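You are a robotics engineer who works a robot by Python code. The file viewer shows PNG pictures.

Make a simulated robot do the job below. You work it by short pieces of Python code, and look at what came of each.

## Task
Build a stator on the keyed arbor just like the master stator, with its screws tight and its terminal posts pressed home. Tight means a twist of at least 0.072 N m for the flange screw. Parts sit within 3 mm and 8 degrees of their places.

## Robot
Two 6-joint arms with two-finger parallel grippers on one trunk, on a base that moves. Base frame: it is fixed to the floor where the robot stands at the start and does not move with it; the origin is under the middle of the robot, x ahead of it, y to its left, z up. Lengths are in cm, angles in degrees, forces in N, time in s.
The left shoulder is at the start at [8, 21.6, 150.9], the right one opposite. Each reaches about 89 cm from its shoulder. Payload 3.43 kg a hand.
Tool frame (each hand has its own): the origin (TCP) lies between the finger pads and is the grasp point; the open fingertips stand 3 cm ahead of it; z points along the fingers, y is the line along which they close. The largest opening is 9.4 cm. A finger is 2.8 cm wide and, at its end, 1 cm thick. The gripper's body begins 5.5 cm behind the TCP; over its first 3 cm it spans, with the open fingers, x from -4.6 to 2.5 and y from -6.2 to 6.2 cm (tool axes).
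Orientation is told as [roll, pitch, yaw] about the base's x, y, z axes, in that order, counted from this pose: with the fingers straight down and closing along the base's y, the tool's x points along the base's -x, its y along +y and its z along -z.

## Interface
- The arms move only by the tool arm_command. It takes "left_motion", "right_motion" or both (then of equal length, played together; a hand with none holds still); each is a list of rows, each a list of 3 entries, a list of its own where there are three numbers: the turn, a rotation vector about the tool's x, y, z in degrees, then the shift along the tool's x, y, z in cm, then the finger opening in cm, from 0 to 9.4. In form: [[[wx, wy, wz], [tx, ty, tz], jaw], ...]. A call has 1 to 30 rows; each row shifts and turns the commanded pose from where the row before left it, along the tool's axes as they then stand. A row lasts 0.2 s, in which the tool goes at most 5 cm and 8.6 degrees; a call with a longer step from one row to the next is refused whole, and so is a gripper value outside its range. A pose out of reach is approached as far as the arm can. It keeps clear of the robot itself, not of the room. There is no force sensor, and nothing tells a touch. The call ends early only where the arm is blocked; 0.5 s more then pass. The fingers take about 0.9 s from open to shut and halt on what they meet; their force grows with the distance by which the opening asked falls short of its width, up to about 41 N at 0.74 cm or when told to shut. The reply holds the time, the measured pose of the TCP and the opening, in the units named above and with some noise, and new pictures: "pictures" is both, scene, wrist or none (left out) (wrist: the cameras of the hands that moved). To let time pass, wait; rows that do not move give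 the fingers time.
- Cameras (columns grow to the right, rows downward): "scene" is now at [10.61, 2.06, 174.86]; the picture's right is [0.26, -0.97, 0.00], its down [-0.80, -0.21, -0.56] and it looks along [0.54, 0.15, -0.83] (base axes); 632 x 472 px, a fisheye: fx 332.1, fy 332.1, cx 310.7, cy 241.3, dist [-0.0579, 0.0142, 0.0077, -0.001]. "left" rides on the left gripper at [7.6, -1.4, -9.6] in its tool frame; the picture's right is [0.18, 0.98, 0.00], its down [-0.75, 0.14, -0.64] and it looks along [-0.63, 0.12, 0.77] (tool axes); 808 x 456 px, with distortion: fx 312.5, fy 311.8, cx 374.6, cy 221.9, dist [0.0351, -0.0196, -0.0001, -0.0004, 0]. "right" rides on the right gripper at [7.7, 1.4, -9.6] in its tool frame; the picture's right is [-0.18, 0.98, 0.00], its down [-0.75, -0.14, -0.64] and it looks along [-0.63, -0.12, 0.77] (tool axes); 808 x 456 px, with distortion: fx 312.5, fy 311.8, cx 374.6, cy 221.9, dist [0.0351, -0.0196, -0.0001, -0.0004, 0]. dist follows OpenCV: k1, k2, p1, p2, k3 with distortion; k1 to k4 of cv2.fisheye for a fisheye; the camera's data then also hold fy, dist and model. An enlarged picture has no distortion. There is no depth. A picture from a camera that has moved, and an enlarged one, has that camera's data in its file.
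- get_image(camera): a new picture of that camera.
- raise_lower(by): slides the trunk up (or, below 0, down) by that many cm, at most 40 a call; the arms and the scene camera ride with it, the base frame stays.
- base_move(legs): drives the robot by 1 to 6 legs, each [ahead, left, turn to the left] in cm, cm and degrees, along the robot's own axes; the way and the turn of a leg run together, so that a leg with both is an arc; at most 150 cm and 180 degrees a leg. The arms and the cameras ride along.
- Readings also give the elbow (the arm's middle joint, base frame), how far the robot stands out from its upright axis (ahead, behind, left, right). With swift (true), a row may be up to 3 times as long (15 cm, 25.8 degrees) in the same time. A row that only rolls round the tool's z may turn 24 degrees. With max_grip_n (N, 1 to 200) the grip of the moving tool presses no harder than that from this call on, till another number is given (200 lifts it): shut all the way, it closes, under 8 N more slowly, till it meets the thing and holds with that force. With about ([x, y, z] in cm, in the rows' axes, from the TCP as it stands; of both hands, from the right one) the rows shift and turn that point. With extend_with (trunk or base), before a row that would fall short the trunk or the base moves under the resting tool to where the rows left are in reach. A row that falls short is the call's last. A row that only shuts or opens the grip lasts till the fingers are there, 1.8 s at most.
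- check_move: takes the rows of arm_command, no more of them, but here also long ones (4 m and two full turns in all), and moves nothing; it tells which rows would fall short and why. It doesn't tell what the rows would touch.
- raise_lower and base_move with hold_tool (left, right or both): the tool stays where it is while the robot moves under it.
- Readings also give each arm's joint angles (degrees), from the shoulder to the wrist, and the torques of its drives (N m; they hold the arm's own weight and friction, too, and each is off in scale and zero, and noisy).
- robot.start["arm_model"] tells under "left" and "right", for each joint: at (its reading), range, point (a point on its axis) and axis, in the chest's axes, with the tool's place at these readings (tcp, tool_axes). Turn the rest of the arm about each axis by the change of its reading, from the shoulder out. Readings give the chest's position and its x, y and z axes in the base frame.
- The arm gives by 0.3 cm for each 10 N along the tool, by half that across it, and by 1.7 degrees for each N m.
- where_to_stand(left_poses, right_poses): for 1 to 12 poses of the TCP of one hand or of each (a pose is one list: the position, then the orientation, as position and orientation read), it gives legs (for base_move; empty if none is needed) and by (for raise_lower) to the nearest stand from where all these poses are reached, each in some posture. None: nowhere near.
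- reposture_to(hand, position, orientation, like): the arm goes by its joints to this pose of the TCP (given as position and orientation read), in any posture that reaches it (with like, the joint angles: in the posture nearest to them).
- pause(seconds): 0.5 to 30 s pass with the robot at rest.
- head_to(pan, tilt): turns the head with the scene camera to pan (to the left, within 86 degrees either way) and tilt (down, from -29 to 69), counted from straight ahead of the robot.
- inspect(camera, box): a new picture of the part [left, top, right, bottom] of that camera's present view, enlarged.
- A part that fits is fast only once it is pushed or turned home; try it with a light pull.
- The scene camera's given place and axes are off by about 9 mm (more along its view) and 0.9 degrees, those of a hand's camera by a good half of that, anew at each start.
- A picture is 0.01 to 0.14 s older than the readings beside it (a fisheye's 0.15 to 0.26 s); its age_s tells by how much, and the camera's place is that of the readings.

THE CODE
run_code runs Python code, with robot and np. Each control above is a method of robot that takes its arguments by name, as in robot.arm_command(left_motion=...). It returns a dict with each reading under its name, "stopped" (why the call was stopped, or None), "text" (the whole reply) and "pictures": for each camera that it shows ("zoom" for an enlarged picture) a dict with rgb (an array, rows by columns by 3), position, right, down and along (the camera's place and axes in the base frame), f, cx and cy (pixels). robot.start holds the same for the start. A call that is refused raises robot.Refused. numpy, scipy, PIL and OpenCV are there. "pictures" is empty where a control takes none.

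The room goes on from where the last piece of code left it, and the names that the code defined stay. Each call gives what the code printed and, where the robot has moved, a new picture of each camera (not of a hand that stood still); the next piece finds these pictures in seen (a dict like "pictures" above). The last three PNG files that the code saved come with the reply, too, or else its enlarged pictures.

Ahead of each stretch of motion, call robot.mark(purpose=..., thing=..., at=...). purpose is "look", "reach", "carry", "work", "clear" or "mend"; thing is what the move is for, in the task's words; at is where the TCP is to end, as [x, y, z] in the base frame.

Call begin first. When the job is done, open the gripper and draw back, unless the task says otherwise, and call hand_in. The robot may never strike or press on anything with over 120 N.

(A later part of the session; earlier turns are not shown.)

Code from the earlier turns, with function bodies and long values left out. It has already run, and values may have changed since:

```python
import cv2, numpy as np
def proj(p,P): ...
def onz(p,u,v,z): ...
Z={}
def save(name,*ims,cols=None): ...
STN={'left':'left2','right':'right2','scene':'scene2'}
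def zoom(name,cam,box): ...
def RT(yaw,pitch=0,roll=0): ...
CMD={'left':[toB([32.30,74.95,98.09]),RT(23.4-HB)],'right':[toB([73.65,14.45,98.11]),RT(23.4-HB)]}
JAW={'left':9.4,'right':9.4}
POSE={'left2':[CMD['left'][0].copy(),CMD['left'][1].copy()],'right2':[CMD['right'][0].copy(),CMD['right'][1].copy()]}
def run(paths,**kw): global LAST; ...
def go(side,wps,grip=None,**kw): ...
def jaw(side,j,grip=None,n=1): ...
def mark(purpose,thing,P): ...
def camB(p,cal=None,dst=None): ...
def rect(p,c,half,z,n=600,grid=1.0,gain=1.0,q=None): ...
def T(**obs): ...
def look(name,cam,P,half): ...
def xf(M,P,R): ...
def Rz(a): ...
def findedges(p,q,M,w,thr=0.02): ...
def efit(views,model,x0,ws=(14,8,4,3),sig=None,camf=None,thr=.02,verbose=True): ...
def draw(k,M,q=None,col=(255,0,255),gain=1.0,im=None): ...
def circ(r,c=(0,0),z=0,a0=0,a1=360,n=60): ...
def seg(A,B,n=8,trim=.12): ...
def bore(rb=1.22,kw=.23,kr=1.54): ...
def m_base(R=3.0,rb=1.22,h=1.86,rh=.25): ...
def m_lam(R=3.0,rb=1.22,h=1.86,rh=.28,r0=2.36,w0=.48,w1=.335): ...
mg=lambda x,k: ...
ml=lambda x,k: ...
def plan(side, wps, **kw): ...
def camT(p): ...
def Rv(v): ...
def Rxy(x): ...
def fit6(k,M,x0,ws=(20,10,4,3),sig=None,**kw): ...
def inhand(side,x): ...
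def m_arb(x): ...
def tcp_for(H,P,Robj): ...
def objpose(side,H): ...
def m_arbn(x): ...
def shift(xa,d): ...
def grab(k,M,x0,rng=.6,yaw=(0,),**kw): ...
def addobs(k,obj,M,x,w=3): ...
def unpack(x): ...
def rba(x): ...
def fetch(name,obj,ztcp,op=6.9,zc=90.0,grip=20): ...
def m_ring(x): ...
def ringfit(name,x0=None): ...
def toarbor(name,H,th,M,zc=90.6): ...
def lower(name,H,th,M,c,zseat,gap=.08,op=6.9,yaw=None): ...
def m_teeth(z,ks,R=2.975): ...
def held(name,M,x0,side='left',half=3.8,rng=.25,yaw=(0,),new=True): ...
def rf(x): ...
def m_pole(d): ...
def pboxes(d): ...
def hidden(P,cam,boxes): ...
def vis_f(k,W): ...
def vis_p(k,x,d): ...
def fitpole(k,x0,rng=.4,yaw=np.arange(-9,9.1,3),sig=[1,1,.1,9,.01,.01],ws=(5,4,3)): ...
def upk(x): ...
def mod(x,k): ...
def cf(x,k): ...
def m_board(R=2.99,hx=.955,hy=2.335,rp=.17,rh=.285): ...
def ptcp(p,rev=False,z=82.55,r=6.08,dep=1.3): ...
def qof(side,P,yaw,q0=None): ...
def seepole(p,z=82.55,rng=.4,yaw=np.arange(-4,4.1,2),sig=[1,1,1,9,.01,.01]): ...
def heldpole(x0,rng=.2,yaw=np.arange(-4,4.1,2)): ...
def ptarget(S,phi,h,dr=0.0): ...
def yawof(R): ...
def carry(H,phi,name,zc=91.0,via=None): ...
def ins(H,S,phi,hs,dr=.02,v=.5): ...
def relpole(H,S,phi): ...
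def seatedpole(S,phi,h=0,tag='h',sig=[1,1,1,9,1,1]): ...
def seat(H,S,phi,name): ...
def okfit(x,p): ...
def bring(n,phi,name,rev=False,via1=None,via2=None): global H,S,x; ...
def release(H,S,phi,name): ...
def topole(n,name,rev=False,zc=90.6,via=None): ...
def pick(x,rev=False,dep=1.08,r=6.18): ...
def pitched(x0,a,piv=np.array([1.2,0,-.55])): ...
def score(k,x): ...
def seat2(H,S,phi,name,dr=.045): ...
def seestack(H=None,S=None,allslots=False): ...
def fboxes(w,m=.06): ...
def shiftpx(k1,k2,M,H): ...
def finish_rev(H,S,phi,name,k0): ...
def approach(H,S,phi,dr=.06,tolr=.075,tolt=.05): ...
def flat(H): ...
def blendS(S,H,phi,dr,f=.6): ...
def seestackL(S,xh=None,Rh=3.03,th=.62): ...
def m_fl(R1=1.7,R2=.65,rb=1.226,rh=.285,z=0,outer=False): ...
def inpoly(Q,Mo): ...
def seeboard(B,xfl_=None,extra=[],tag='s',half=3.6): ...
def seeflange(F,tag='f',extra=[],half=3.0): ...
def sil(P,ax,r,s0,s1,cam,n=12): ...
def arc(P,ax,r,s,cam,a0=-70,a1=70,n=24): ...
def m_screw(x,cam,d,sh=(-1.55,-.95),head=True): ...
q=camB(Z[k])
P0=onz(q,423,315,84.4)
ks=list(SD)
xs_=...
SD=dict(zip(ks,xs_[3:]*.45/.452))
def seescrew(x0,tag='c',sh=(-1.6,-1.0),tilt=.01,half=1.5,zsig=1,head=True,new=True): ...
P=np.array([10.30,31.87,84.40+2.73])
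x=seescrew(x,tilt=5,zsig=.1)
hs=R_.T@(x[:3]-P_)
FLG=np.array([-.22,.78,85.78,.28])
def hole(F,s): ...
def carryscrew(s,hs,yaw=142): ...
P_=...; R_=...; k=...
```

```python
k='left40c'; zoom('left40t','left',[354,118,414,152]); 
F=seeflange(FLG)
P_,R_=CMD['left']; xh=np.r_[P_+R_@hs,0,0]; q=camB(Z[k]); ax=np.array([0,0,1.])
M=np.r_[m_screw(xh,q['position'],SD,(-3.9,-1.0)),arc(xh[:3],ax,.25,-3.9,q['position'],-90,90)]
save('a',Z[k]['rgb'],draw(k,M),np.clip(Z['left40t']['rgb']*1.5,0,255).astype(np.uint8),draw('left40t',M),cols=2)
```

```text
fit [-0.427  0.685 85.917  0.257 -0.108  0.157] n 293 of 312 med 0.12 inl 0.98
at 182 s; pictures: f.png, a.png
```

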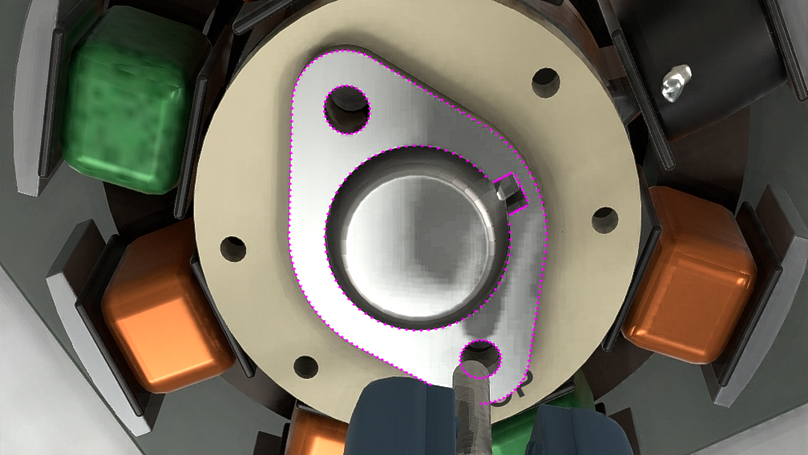

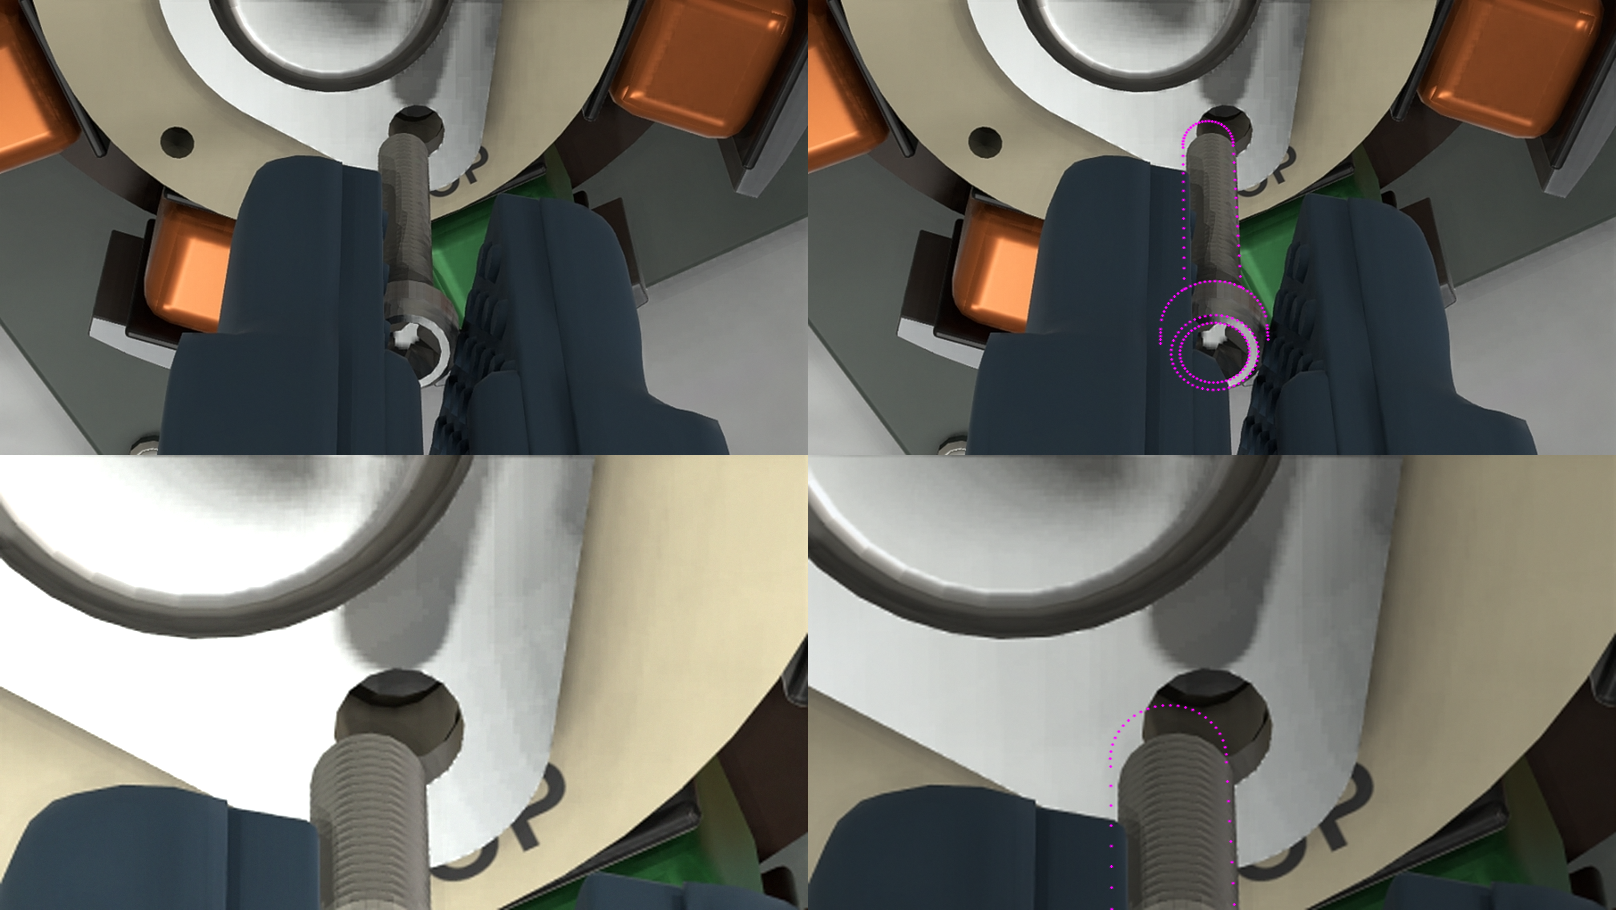

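```python
k='left40c'; q=camB(Z[k])
def screwmask(k,M):
    P_,R_=POSE[Z[k]['st']]; w=LAST['left_width']; W=(M[:,:3]-P_)@R_; o=(camB(Z[k])['position']-P_)@R_
    b=[(np.array([-1.42,-3,-6]),np.array([1.42,-w/2+.03,3.02])),(np.array([-1.62,-3,-6]),np.array([1.62,-w/2+.24,1.62])),(np.array([-1.42,w/2-.0,-6]),np.array([1.42,3,3.02]))]
    return ~hidden(W,o,b)
m=screwmask(k,m_screw(xh,q['position'],SD,(-3.5,-1.2)))
xa_=efit([k],lambda x,k:m_screw(x,q['position'],SD,(-3.5,-1.2))[m],xh,ws=(4,3,2.5),sig=[.05,.05,.02,5,5]); P_,R_=CMD['left']; print('axis in tool',np.degrees(R_.T@Rv([xa_[3],xa_[4],0])[:,2]),R_.T@(xa_[:3]-P_))
STN['scene']='scene3'; p=zoom('sc40','scene',[297,300,341,344])
save('a',draw(k,m_screw(xa_,q['position'],SD,(-3.5,-1.2))[m]),p['rgb'])
```

```text
fit [-2.077  0.771 90.43  -0.427  0.13 ] n 37 of 37 med 0.14 inl 0.95
axis in tool [ -0.16   -0.417 -57.294] [-0.032 -0.005  2.679]
at 182 s; pictures: a.png
```

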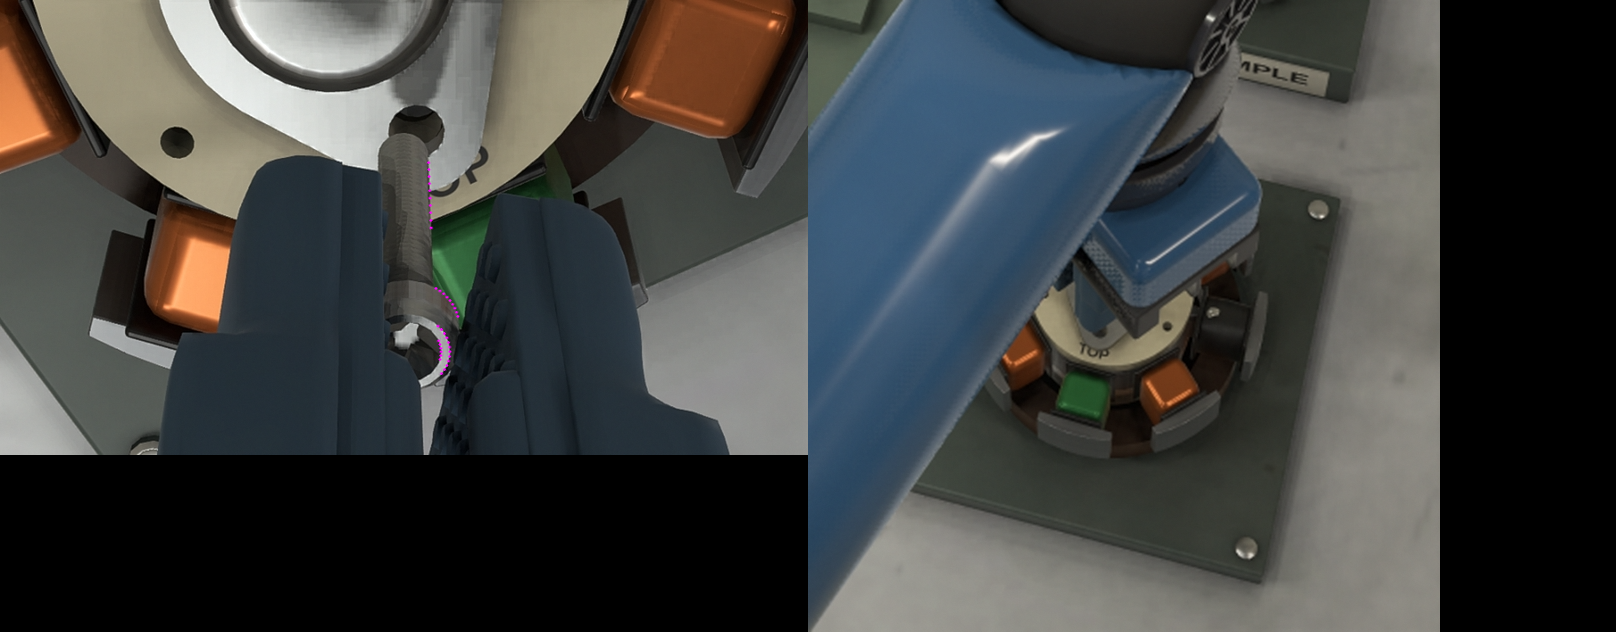

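```python
def warpT(k,c,half=70,n=700):
    "resample round a tool-frame point at a fixed scale"
    q=camT(Z[k]); r=dict(q); r.update(f=2000.,fy=2000.,cx=0,cy=0); r.pop('model',None); uv0=proj(r,c)[0]
    t=(np.arange(n)-n/2)*2*half/n; U,V=np.meshgrid(uv0[0]+t,uv0[1]+t); p=Z[k]
    return cv2.remap(p['rgb'],(U/2000*p['f']+p['cx']).astype(np.float32),(V/2000*p['f']+p['cy']).astype(np.float32),cv2.INTER_CUBIC)
A_,B_=warpT('left39c',hs+[0,0,.25],100,600),warpT('left40c',hs+[0,0,.25],100,600)
g=lambda a:cv2.Canny(cv2.GaussianBlur(a,(0,0),2),12,24)
E=np.zeros_like(A_);E[...,0]=g(A_);E[...,1]=g(B_)
save('a',(A_*1.5).clip(0,255).astype(np.uint8),(B_*1.5).clip(0,255).astype(np.uint8),E)
for k,xi in(('left38c',[10.287,31.899,84.455,0,0]),('left37c',[10.29,31.87,84.42,0,0])):
    q=camB(Z[k]); xx_=efit([k],lambda x,k:m_screw(x,q['position'],SD,(-1.6,-1.0)),xi,ws=(4,3,2.5),sig=[1,1,.1,5,5]); P_,R_=POSE[Z[k]['st']]; print(np.degrees(R_.T@Rv([xx_[3],xx_[4],0])[:,2]))
k='left40t'; q=camB(Z[k])
xt=efit([k],lambda x,k:np.r_[arc([x[0],x[1],87.0],[0,0,1],x[2],0,q['position'],-85,85,40),sil([x[0],x[1],87.0],[0,0,1],x[2],.02,.3,q['position'],8)],[*onz(q,368,333,87.0)[:2],.24],ws=(12,6,4,3))
P_,R_=CMD['left']; print('end circle if at z 87.0, tool frame',R_.T@(np.r_[xt[:2],87.0]-P_))
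save('b',draw(k,np.r_[arc([*xt[:2],87.0],[0,0,1],xt[2],0,q['position'],-85,85,40)],gain=1.5))
```

```text
fit [10.289 31.894 84.464  0.131  0.025] n 166 of 172 med 0.18 inl 0.99
[  0.133  -0.002 -57.296]
fit [10.3   31.84  84.452  0.154 -0.09 ] n 161 of 172 med 0.17 inl 1.0
[  0.136   0.116 -57.296]
fit [-2.007  0.703  0.243] n 56 of 56 med 0.33 inl 1.0
end circle if at z 87.0, tool frame [0.065 0.005 6.109]
at 182 s; pictures: a.png, b.png
```

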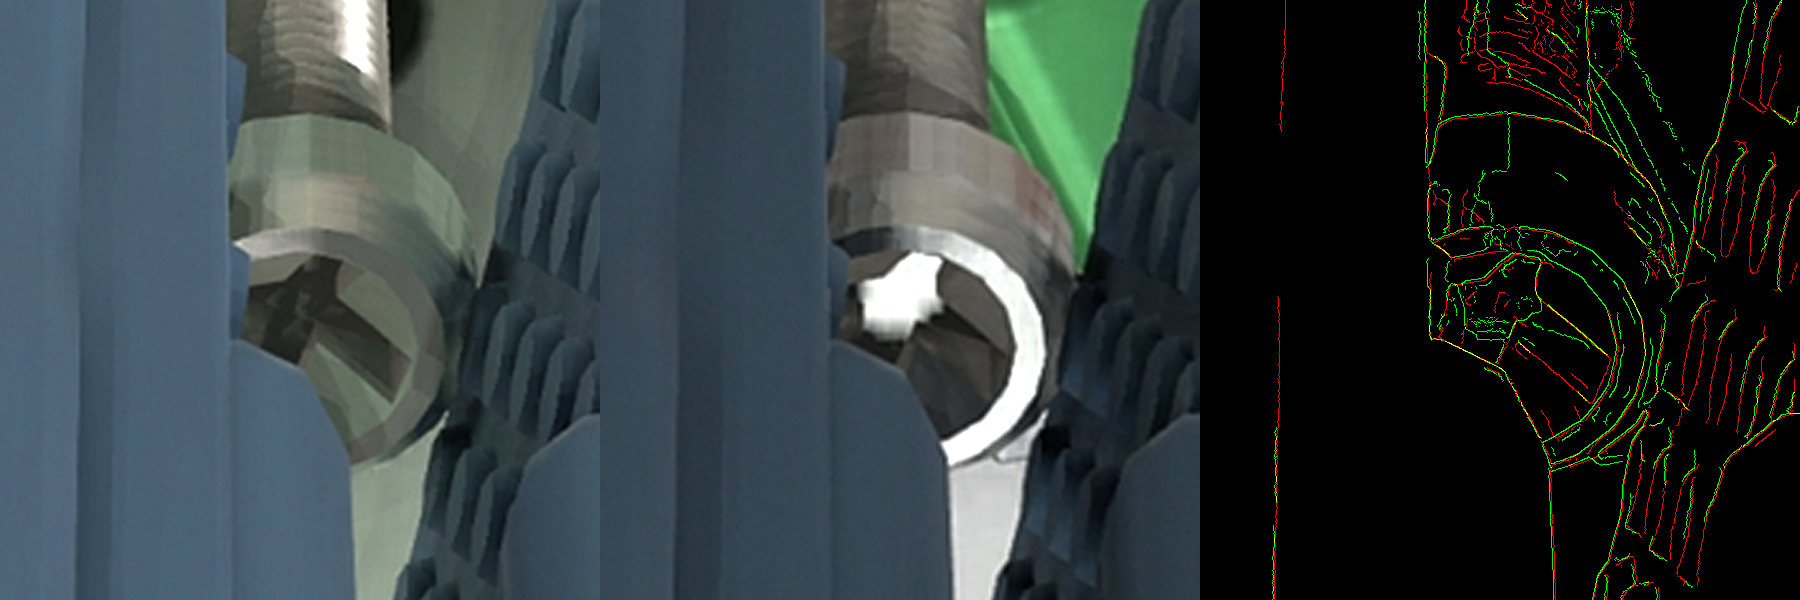

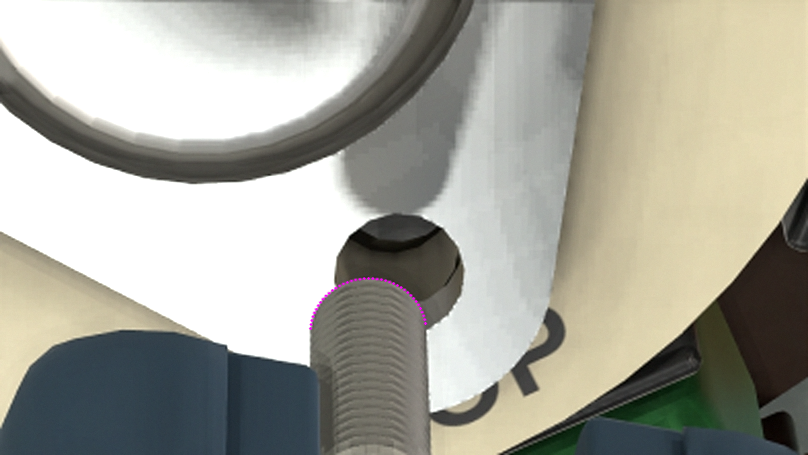

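```python
tip=np.array([-.035,.025,6.45])
def tipw(): return CMD['left'][0]+CMD['left'][1]@tip
def aim(T_,f=1.0):
    "TCP that takes the share f of the tip's sideways error out"
    d=T_-tipw(); d[:2]*=f; return CMD['left'][0]+d
Ht=hole(F,-1)
go('left',[(aim(Ht+[0,0,.2],.9),)],v=.4)
F=seeflange(F); print('tip - hole',tipw()-hole(F,-1))
```

```text
left left41 t 182.8 cmd [-2.23  0.68 92.57] err [ 0.08 -0.   -0.2 ] [ 0.3 -0.1  0.1] w 0.82 q [-21.8, -1.6, 0.0, 106.1, -0.3, -104.6, 164.1] tq [-0.1, 7.15, -0.24, 5.98, -0.02, 0.07, 0.06] chest 144.88  
fit [-0.465  0.697 85.939  0.304 -0.14   0.161] n 278 of 298 med 0.13 inl 0.95
tip - hole [ 0.057 -0.003  0.178]
at 183 s; pictures: scene, left, f.png
```

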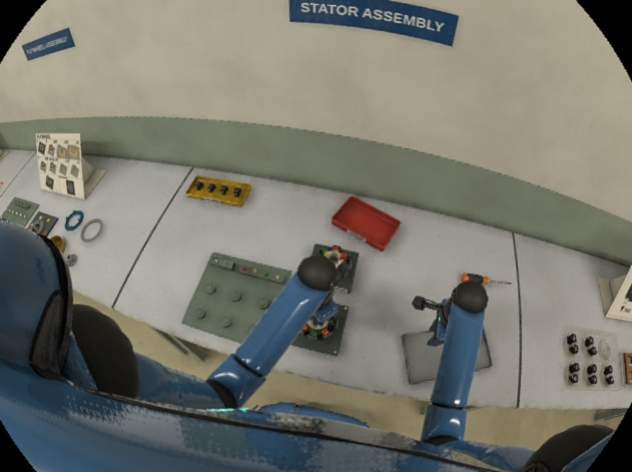

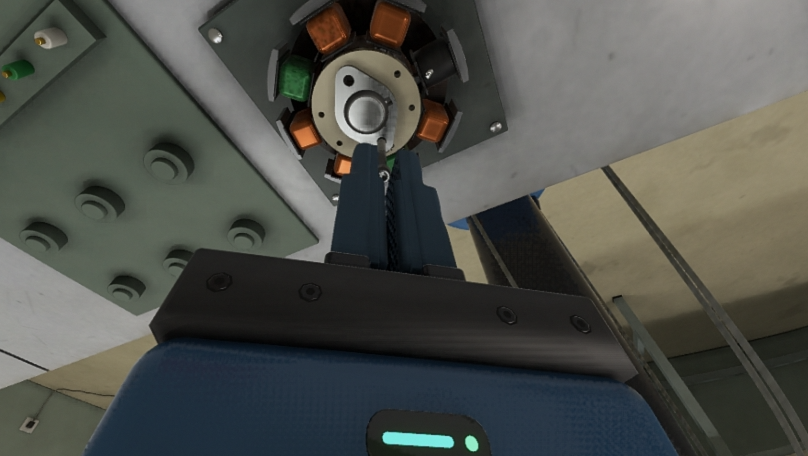

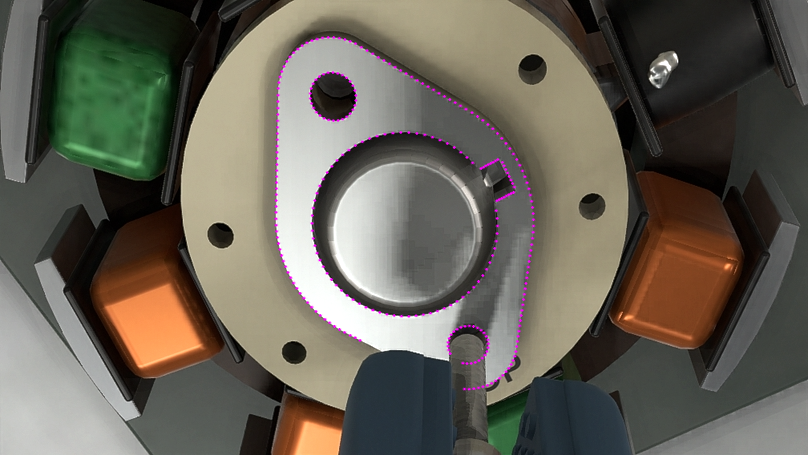

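```python
def headmoved(k1,k2,hs):
    A_,B_=[cv2.GaussianBlur(cv2.cvtColor(warpT(k,hs+[0,0,.2],90,360),cv2.COLOR_RGB2GRAY),(0,0),1.5).astype(np.float32) for k in(k1,k2)]
    g=lambda a:np.sqrt(np.hypot(cv2.Sobel(a,cv2.CV_32F,1,0),cv2.Sobel(a,cv2.CV_32F,0,1)))
    r=cv2.matchTemplate(g(B_),g(A_)[70:270,165:280],cv2.TM_CCOEFF_NORMED);_,mx,_,loc=cv2.minMaxLoc(r);d=(np.array(loc)-[165,70])*.5/2000*15
    print('head moved in the picture, cm',d,'match',round(mx,2));return np.linalg.norm(d)
def lookhead(hs):
    k=STN['left']+'c'; look(k,'left',CMD['left'][0]+CMD['left'][1]@(hs+[0,0,1.0]),1.8); return k
Ht=hole(F,-1)
go('left',[(aim(Ht+[0,0,.12],.9),),(aim(Ht+[0,0,-.32],.9),)],v=.18,blend=.02)
F=seeflange(F); print('tip - hole',tipw()-hole(F,-1)); k=lookhead(hs); headmoved('left40c',k,hs); save('c',Z[k]['rgb'])
```

```text
left left42 t 184.1 cmd [-2.28  0.68 92.07] err [ 0.07 -0.15 -0.15] [ 0.3 -0.1  0.1] w 0.82 q [-21.9, -1.7, 0.0, 105.2, -0.3, -103.6, 164.2] tq [-0.09, 7.55, -0.16, 6.38, -0.02, 0.07, 0.06] chest 144.88  
fit [-0.48   0.752 86.007  0.314 -0.158  0.185] n 277 of 294 med 0.15 inl 0.94
tip - hole [ 0.02  -0.055 -0.388]
head moved in the picture, cm [ 0.004 -0.004] match 0.89
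at 184 s; pictures: scene, left, f.png, c.png
```

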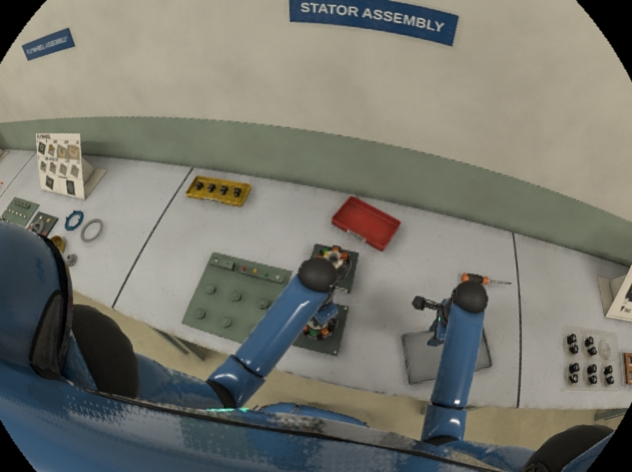

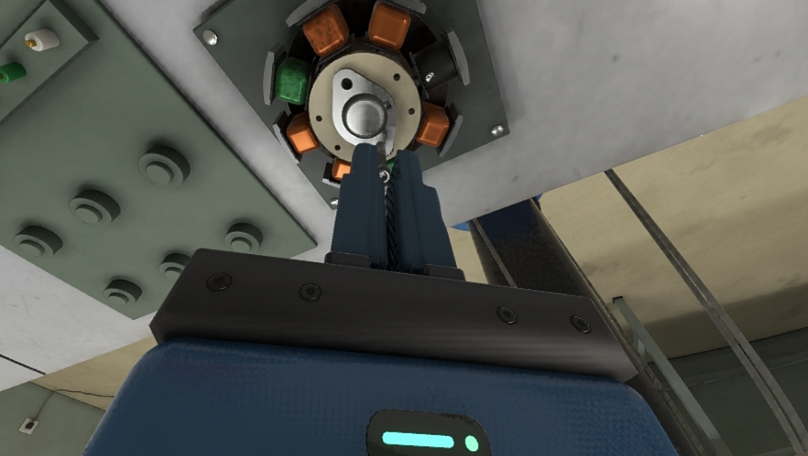

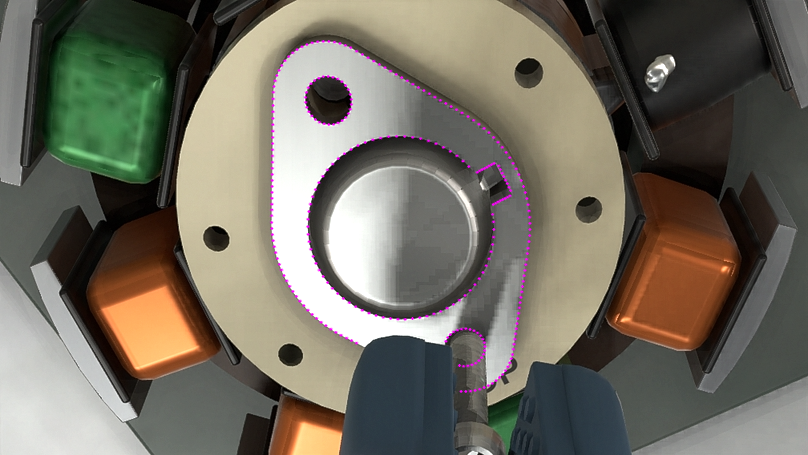

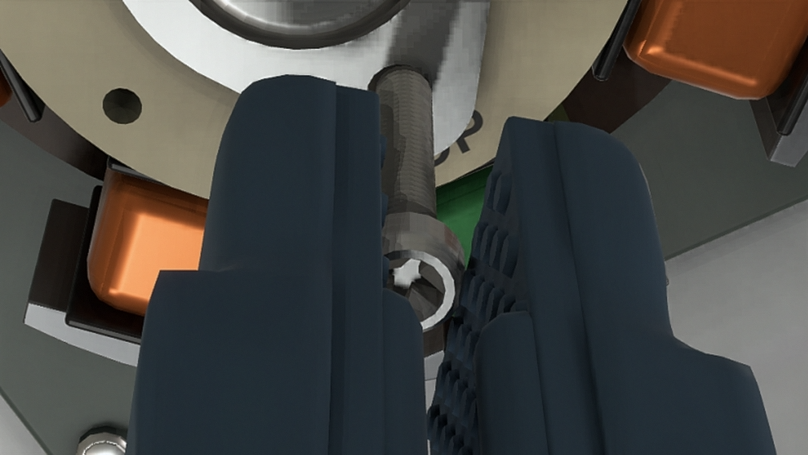

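```python
def feed(F,s,depth,f=.7,v=.4,ref='left40c'):
    Ht=hole(F,s); Ht[2]=.5*(F[2]+85.93)
    go('left',[(aim(Ht-[0,0,depth],f),)],v=v)
    F2=seeflange(F); e=tipw()-hole(F2,s); print('tip - hole',e); k=lookhead(hs); d=headmoved(ref,k,hs); save('c',Z[k]['rgb'])
    return F2,(d<.04 and abs(e[2]+depth)<.2)
F,ok=feed(F,-1,1.4)
if ok: F,ok=feed(F,-1,2.85)
```

```text
left left43 t 185.3 cmd [-2.29  0.72 91.02] err [ 0.05 -0.07 -0.12] [ 0.3 -0.1  0.1] w 0.82 q [-21.9, -2.0, 0.0, 103.7, -0.3, -101.8, 164.2] tq [-0.63, 7.26, -0.4, 6.56, -0.05, 0.05, 0.07] chest 144.88  
fit [-0.456  0.752 85.962  0.295 -0.109  0.118] n 251 of 268 med 0.14 inl 0.96
tip - hole [-0.018 -0.017 -1.393]
head moved in the picture, cm [ 0.004 -0.004] match 0.9
left left44 t 186.8 cmd [-2.28  0.74 89.55] err [ 0.02 -0.17 -0.07] [ 0.2 -0.2  0.1] w 0.82 q [-22.0, -2.2, 0.0, 101.4, -0.3, -99.1, 164.3] tq [-0.85, 5.87, -0.34, 5.94, 0.26, -0.38, 0.14] chest 144.83  
fit [-0.388  0.813 85.946  0.287 -0.1    0.297] n 209 of 226 med 0.14 inl 0.91
tip - hole [-0.073 -0.066 -2.85 ]
head moved in the picture, cm [ 0.004 -0.004] match 0.86
at 187 s; pictures: scene, left, f.png, c.png
```

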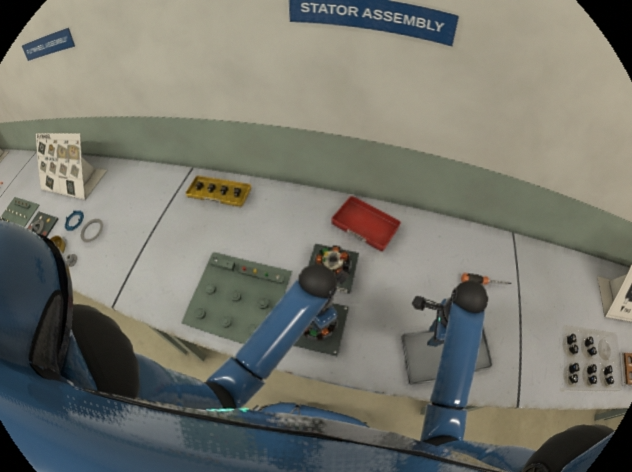

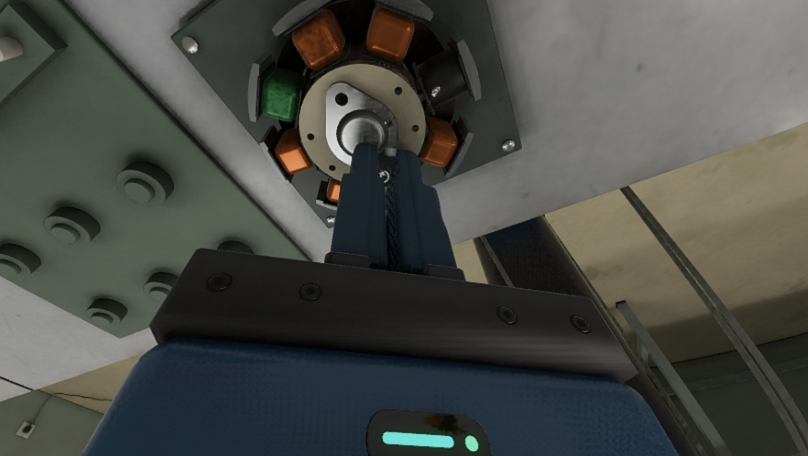

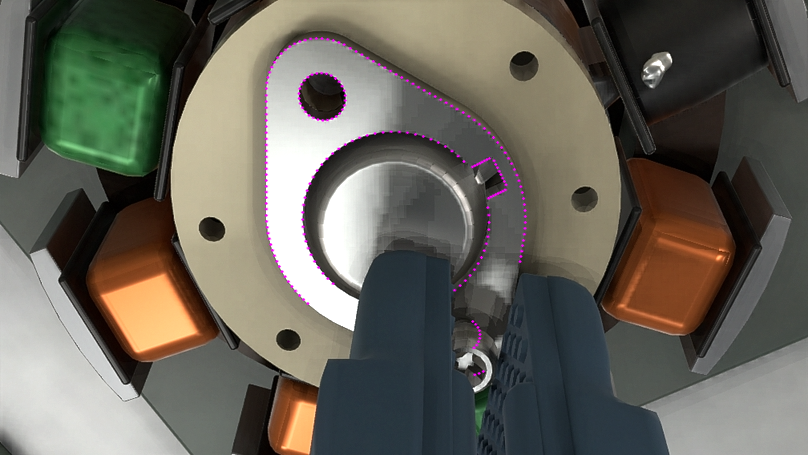

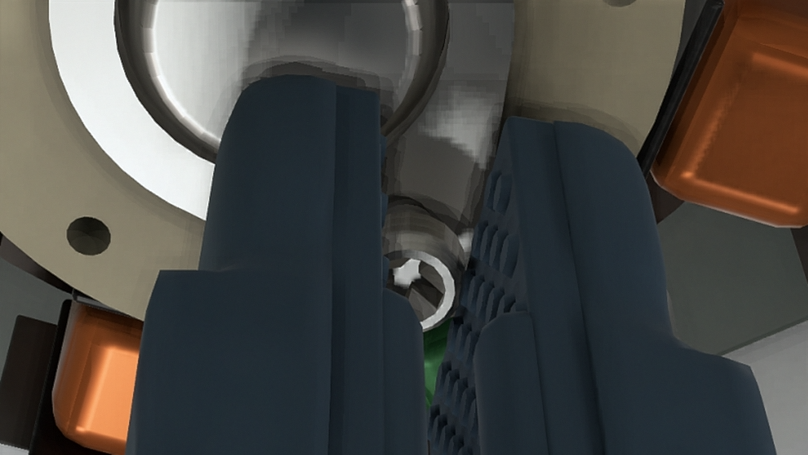

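```python
DEL=np.array([.09,.06,0])
def spin(side,P0,y0,y1,dz=0,step=20,j=None,dl=DEL,off=np.zeros(3),Rl=np.eye(3)):
    "roll from yaw y0 to y1 round an upright axis; P0: place of the tool point off at y0"
    N=1
    while np.minimum(1,np.minimum(np.arange(N)+1,N-np.arange(N))/2).sum()<abs(y1-y0)/step: N+=1
    pr=np.minimum(1,np.minimum(np.arange(N)+1,N-np.arange(N))/2); s=np.cumsum(pr)/pr.sum(); out=[]
    for t in s:
        y=y0+(y1-y0)*t; R=RT(y)@Rl; out.append((P0+(Rz(y)-Rz(y0))@dl+[0,0,dz*t]-R@off,R,JAW[side] if j is None else j))
    return out
c=CMD['left'][0]; P0=c+[.04,.03,-.08]
mark('work','flange screw: start the thread',P0)
pa=[(P0,RT(142),0.0)]+spin('left',P0,142,-188,dz=-.08)
try:
    run({'left':pa},max_grip_n=10)
    F=seeflange(np.r_[F[:2]+[.05,.1],F[2:4]]); k=lookhead(hs); save('c',Z[k]['rgb'])
except robot.Refused as e: print('refused',e)
```

```text
left left45 t 191.0 cmd [-2.23  0.71 89.39] err [-0.02 -0.12 -0.21] [ 0.2  0.1 -0.1] w 0.85 q [-21.9, -2.1, 0.0, 101.0, -0.2, -99.0, -165.9] tq [-1.09, 6.89, -0.2, 7.37, 0.34, -0.27, 0.13] chest 144.83  
fit [-0.384  0.751 85.981  0.101 -0.201  0.005] n 213 of 222 med 0.12 inl 0.97
at 191 s; pictures: scene, left, f.png, c.png
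```

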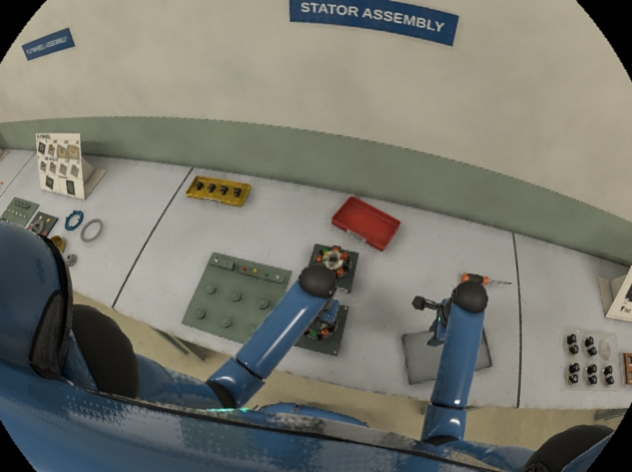

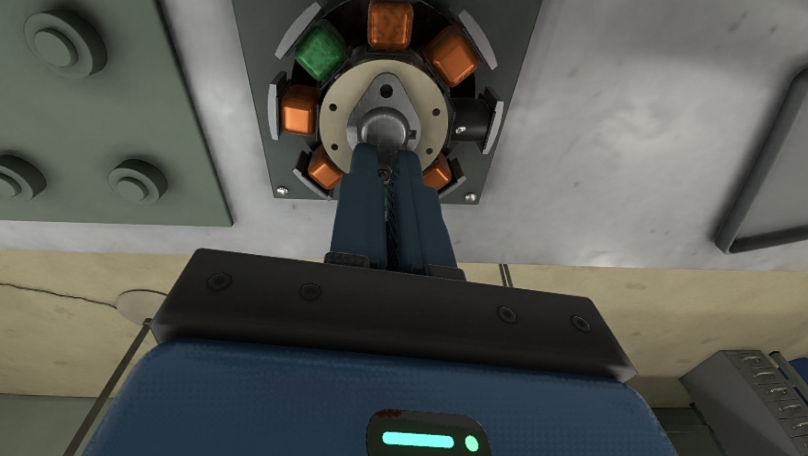

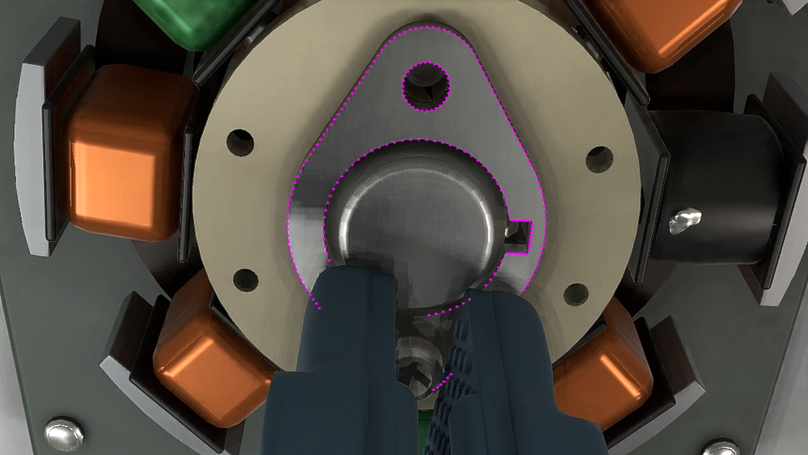

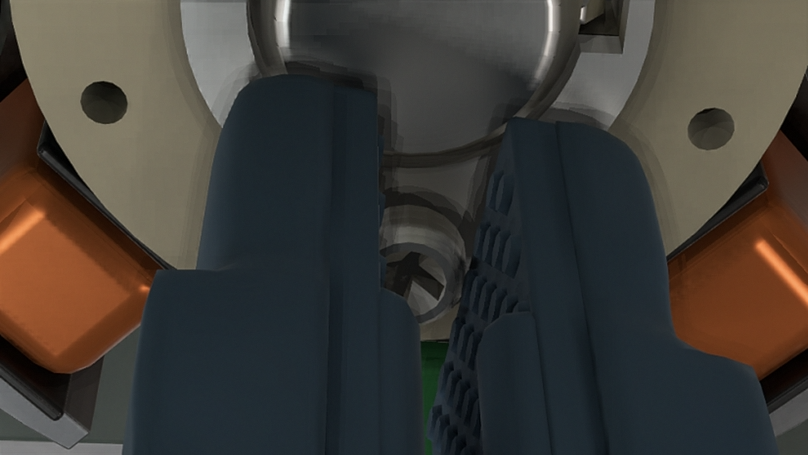

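```python
mark('clear','flange screw',CMD['left'][0]+[0,0,3]); jaw('left',2.0)
def headh(F,s,h0,tag='c'):
    "height of a screw's top over the flange, the screw taken to be on the hole's axis"
    k=STN['left']+tag; Ht=hole(F,s); look(k,'left',Ht+[0,0,h0],1.3); q=camB(Z[k])
    M=m_screw(np.r_[0,0,0,0,0],q['position']-Ht,SD,None); M=M[vis_f(k,M+np.r_[Ht+[0,0,h0],0,0,0])]
    best=[]
    for h in np.arange(h0-.35,h0+.35,.02):
        W=M+np.r_[Ht+[0,0,h],0,0,0]; ok,uv,nn=findedges(Z[k],q,W,4); r=((proj(q,W[:,:3])-uv)*nn).sum(1); best.append(((ok&(abs(r)<2.5)).sum(),h))
    h=max(best)[1]; x=efit([k],lambda x,k:M+np.r_[Ht+x,0,0,0],[0,0,h],ws=(4,3,2.5),sig=[.004,.004,1]); save('c',draw(k,M+np.r_[Ht+x,0,0,0],gain=1.4))
    x2=efit([k],lambda x,k:M+np.r_[Ht+x,0,0,0],x,ws=(3,2.5),sig=[1,1,1])
    return x
F=seeflange(F); print(headh(F,-1,.65))
```

```text
left left46 t 191.7 cmd [-2.23  0.71 89.39] err [-0.1  -0.23 -0.05] [ 0.2  0.1 -0. ] w 2.04 q [-22.0, -2.2, 0.0, 101.1, -0.2, -99.1, -165.8] tq [0.08, 7.46, -0.33, 6.16, 0.03, 0.0, 0.08] chest 144.83  
fit [-0.261  0.798 85.899  0.176 -0.219 -0.001] n 252 of 279 med 0.15 inl 0.93
fit [0.    0.    0.803] n 58 of 140 med 0.74 inl 0.57
fit [0.01  0.003 0.821] n 58 of 140 med 0.83 inl 0.53
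[0.    0.    0.803]
at 192 s; pictures: scene, left, f.png, c.png
```

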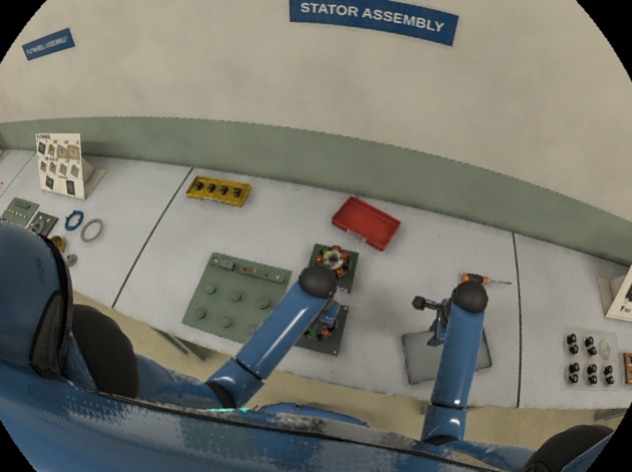

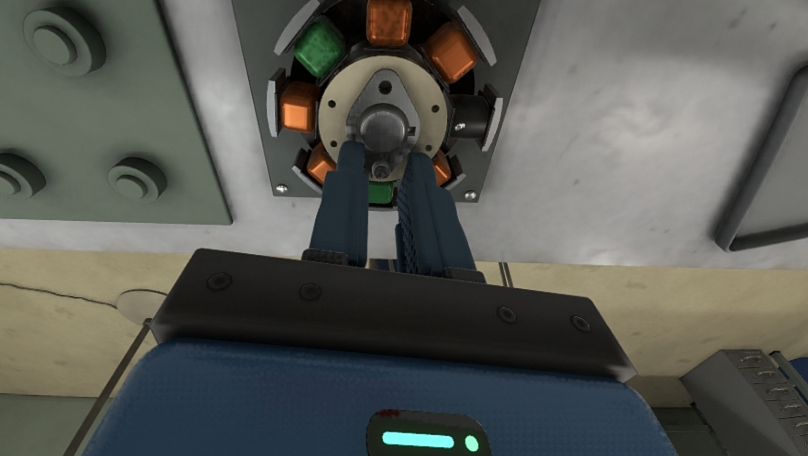

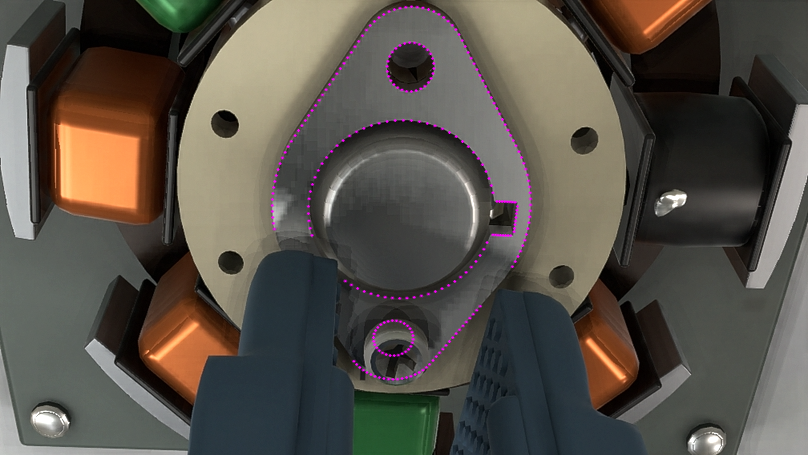

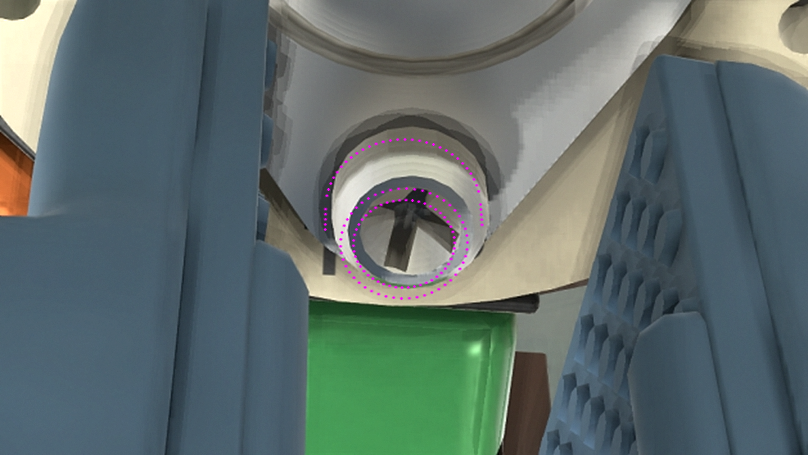

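```python
def headh(F,s,h0,tag='c',new=True):
    k=STN['left']+tag; Ht=hole(F,s)
    if new: look(k,'left',Ht+[0,0,h0],1.3)
    x=seescrew(np.r_[Ht+[0,0,h0],0,0],tag=tag,sh=None,zsig=.3,new=False)
    o=camB(Z[k])['position']; d=x[:3]-o; t=((Ht-o)[:2]@d[:2])/(d[:2]@d[:2]); Q=o+t*d
    print('head top over flange: free',(x[:3]-Ht).round(3),'on the axis',(Q-Ht).round(3)); return x
xs1=headh(F,-1,.68,new=False)
save('a',rect(Z['left46c'],xs1[:2],.6,xs1[2]-.08,500,grid=.2,gain=1.6))
```

```text
fit [-2.107  0.753 86.585 -0.    -0.   ] n 131 of 140 med 0.35 inl 0.95
head top over flange: free [ 0.016 -0.039  0.686] on the axis [ 0.004 -0.04   0.664]
at 192 s; pictures: c.png, a.png
```

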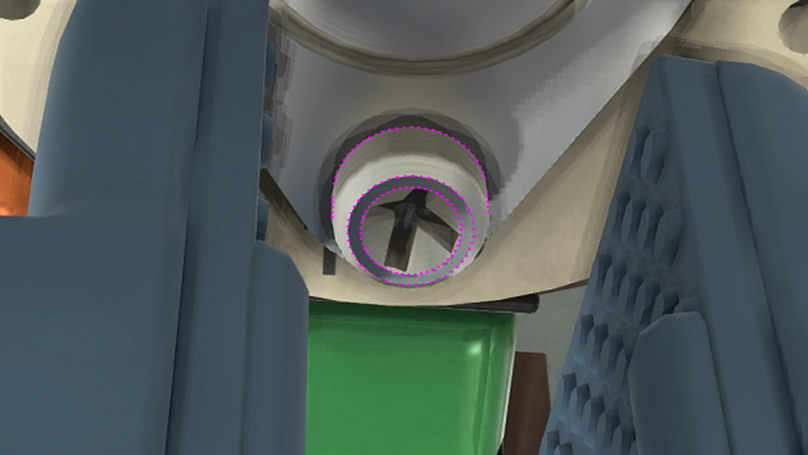

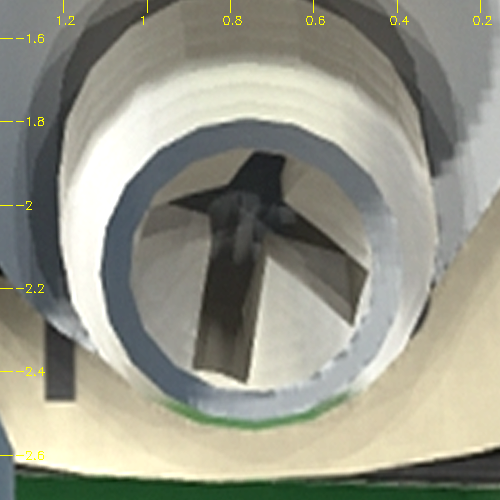

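```python
c=CMD['left'][0].copy(); P=np.array([10.30,35.85,88.3])
mark('reach','second flange screw',P-[0,0,1.2])
go('left',[((c[0],c[1],91.3),-188),(c+(P-c)*.5+[0,0,2.4],-94),((P[0]-.5,P[1]-1.5,90.8),-5),(P,0)],blend=2.5,w=20,v=3.5)
x=seescrew([10.3,35.85,84.4],zsig=.2)
P=np.r_[x[:2],.7*x[2]+.3*84.42+2.74]
go('left',[(P+[0,0,.6],0),(P,0)],v=.6,blend=.1)
x=seescrew(x,zsig=.1,tilt=3); P_,R_=CMD['left']; print('in tool',R_.T@(x[:3]-P_))
```

```text
Traceback (most recent call last):
  File "code102", line 4, in <module>
    go('left',[((c[0],c[1],91.3),-188),(c+(P-c)*.5+[0,0,2.4],-94),((P[0]-.5,P[1]-1.5,90.8),-5),(P,0)],blend=2.5,w=20,v=3.5)
    ~~^^^^^^^^^^^^^^^^^^^^^^^^^^^^^^^^^^^^^^^^^^^^^^^^^^^^^^^^^^^^^^^^^^^^^^^^^^^^^^^^^^^^^^^^^^^^^^^^^^^^^^^^^^^^^^^^^^^^^
  File "code20", line 56, in go
    def go(side,wps,grip=None,**kw): return run({side:plan(side,wps,**kw)},**({} if grip is None else dict(max_grip_n=grip)))
                                            ~~~^^^^^^^^^^^^^^^^^^^^^^^^^^^^^^^^^^^^^^^^^^^^^^^^^^^^^^^^^^^^^^^^^^^^^^^^^^^^^^
  File "code20", line 49, in run
    r=robot.arm_command(**{s+'_motion':torows(s,p[a:b]) for s,p in paths.items()},**kw)
Refused: row 3 steps farther than a row can; nothing moved
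at 192 s; pictures: scene
```

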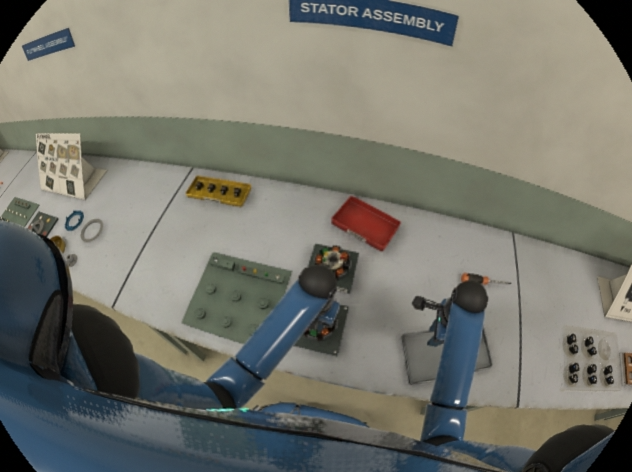

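```python
c=CMD['left'][0].copy(); P=np.array([10.30,35.85,88.3])
go('left',[((c[0],c[1],91.3),-188),(c+(P-c)*.5+[0,0,2.4],-94),((P[0]-.5,P[1]-1.5,90.8),-10),(P,0)],blend=2.5,w=8.4,v=3.5,acc=2)
x=seescrew([10.3,35.85,84.4],zsig=.2)
P=np.r_[x[:2],.7*x[2]+.3*84.42+2.74]
go('left',[(P+[0,0,.6],0),(P,0)],v=.6,blend=.1)
x=seescrew(x,zsig=.1,tilt=3); P_,R_=CMD['left']; print('in tool',R_.T@(x[:3]-P_))
```

```text
left left47 t 197.1 cmd [10.3  35.85 88.3 ] err [-0.1  -0.13 -0.21] [ 0.1  0.2 -0. ] w 2.04 q [27.1, 23.7, 0.0, 64.8, -0.1, -88.8, -26.7] tq [-0.44, 14.28, -0.29, 6.84, -0.12, -0.11, 0.0] chest 144.83  
fit [10.454 35.794 84.378 -0.    -0.   ] n 148 of 172 med 0.18 inl 0.98
left left48 t 198.2 cmd [10.45 35.79 87.13] err [-0.05 -0.07 -0.1 ] [ 0.   0.3 -0. ] w 2.04 q [26.8, 24.4, 0.0, 61.7, -0.1, -86.3, -26.6] tq [-0.81, 15.19, -0.5, 6.12, 0.1, -0.01, 0.14] chest 144.83  
fit [10.4   35.859 84.41  -0.075  0.091] n 155 of 172 med 0.2 inl 0.99
in tool [0.054 0.065 2.72 ]
at 198 s; pictures: scene, left, c.png
```

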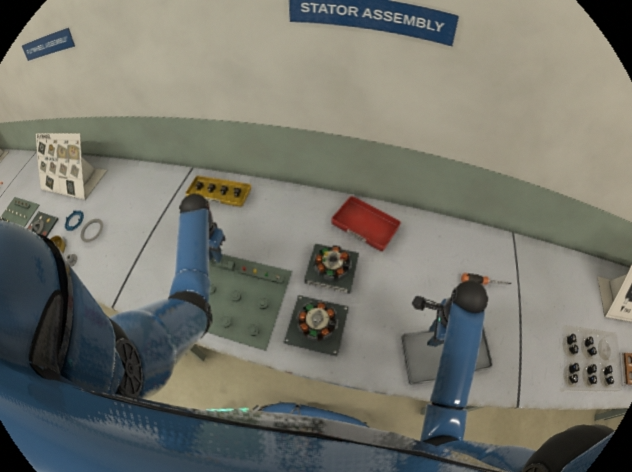

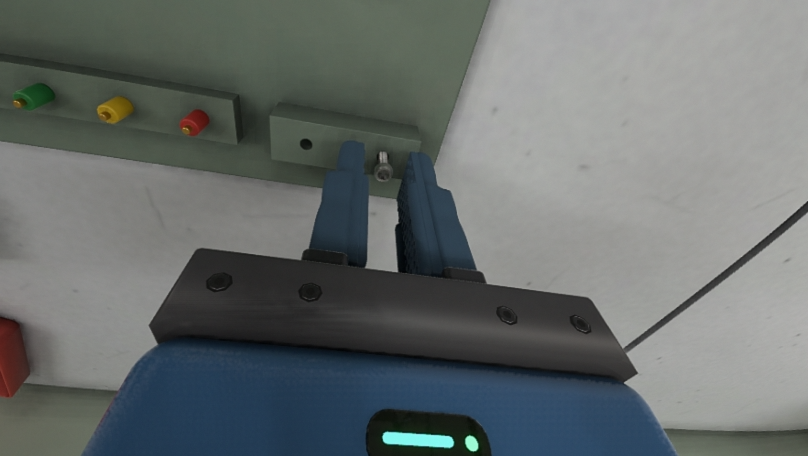

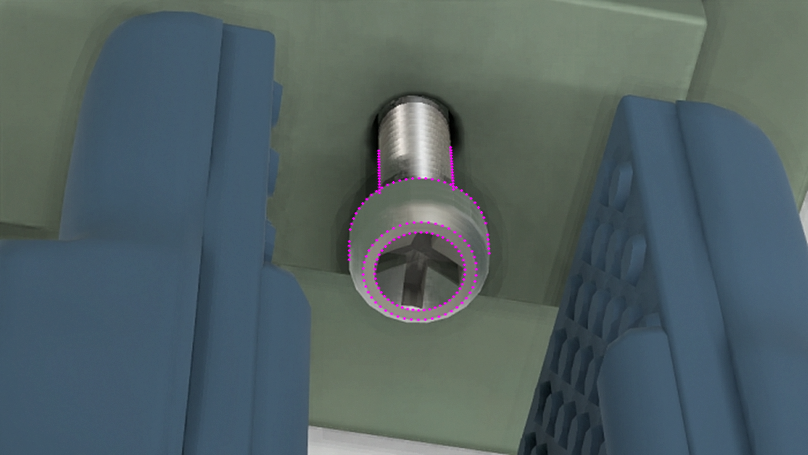

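```python
zoom('l48_posts','left',[0,50,230,160])
jaw('left',0,grip=25); k0=STN['left']+'c'
look(k0,'left',x[:3]-[0,0,.6],1.5); q=camB(Z[k0]); P_,R_=CMD['left']; xh=np.r_[P_+R_@[.054,0,2.72],0,0]
m=screwmask(k0,m_screw(xh,q['position'],SD,(-1.6,-1.0)))
xa_=efit([k0],lambda x,k:m_screw(x,q['position'],SD,(-1.6,-1.0))[m],xh,ws=(6,4,3,2.5),sig=[.1,.1,.03,2,2]); hs=R_.T@(xa_[:3]-P_); print(hs)
FLG=np.r_[np.array([-.32,.73,85.86])+Rz(60)@DEL,.2]
if abs(LAST['left_width']-.84)<.08:
    carryscrew(1,hs,yaw=60)
    k=lookhead(hs); ref=k; headmoved(k0,k,hs)
    P_,R_=CMD['left']; k=STN['left']+'t'; look(k,'left',P_+R_@(hs+[0,0,3.64]),.9); q=camB(Z[k]); E=P_+R_@(hs+[0,0,3.64])
    Mt=lambda x:np.r_[arc([x[0],x[1],E[2]],[0,0,1],.243,0,q['position'],-85,85,40),sil([x[0],x[1],E[2]],[0,0,1],.243,.02,.3,q['position'],8)]
    g=grab(k,Mt([0,0])*1-np.r_[0,0,0,0,0,0] if False else Mt(E)-np.r_[E,0,0,0],np.r_[E,0],rng=.2)
    xt=efit([k],lambda x,k:Mt(x),g[:2],ws=(6,4,3)); tip=R_.T@(np.r_[xt,E[2]]-P_); print('end',tip); tip=tip+[0,0,.13]
    save('t',draw(k,Mt(xt),gain=1.4))
    F=seeflange(FLG,extra=[(np.r_[hole(FLG,-1)[:2]-.4,85],np.r_[hole(FLG,-1)[:2]+.4,86.55])]); print('tip - hole',tipw()-hole(F,1))
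```

```text
left left49 t 199.1 cmd [10.45 35.79 87.13] err [-0.01 -0.06 -0.07] [ 0.2 -0.2  0. ] w 0.82 q [26.9, 24.1, 0.0, 62.2, 0.0, -86.0, -26.6] tq [-0.02, 13.92, -0.19, 6.26, 0.05, -0.07, -0.02] chest 144.83  
fit [10.389 35.8   84.411  0.624  0.462] n 42 of 47 med 0.13 inl 0.98
[0.065 0.006 2.72 ]
left left50 t 202.5 cmd [ 1.57  0.9  93.23] err [ 0.   -0.25 -0.25] [ 0.1 -0.   0.2] w 0.81 q [-19.4, 3.8, 0.0, 101.0, -0.1, -104.7, 79.8] tq [0.63, 9.59, -0.13, 6.08, 0.18, -0.01, 0.03] chest 144.83  
head moved in the picture, cm [-0.004  0.004] match 0.63
fit [1.487 0.834] n 49 of 56 med 0.36 inl 0.78
end [0.099 0.044 6.36 ]
fit [-0.261  0.858 86.09  -0.001 -0.205  0.055] n 261 of 268 med 0.1 inl 0.97
tip - hole [-0.115 -0.024  0.65 ]
at 203 s; pictures: scene, left, t.png, f.png
```

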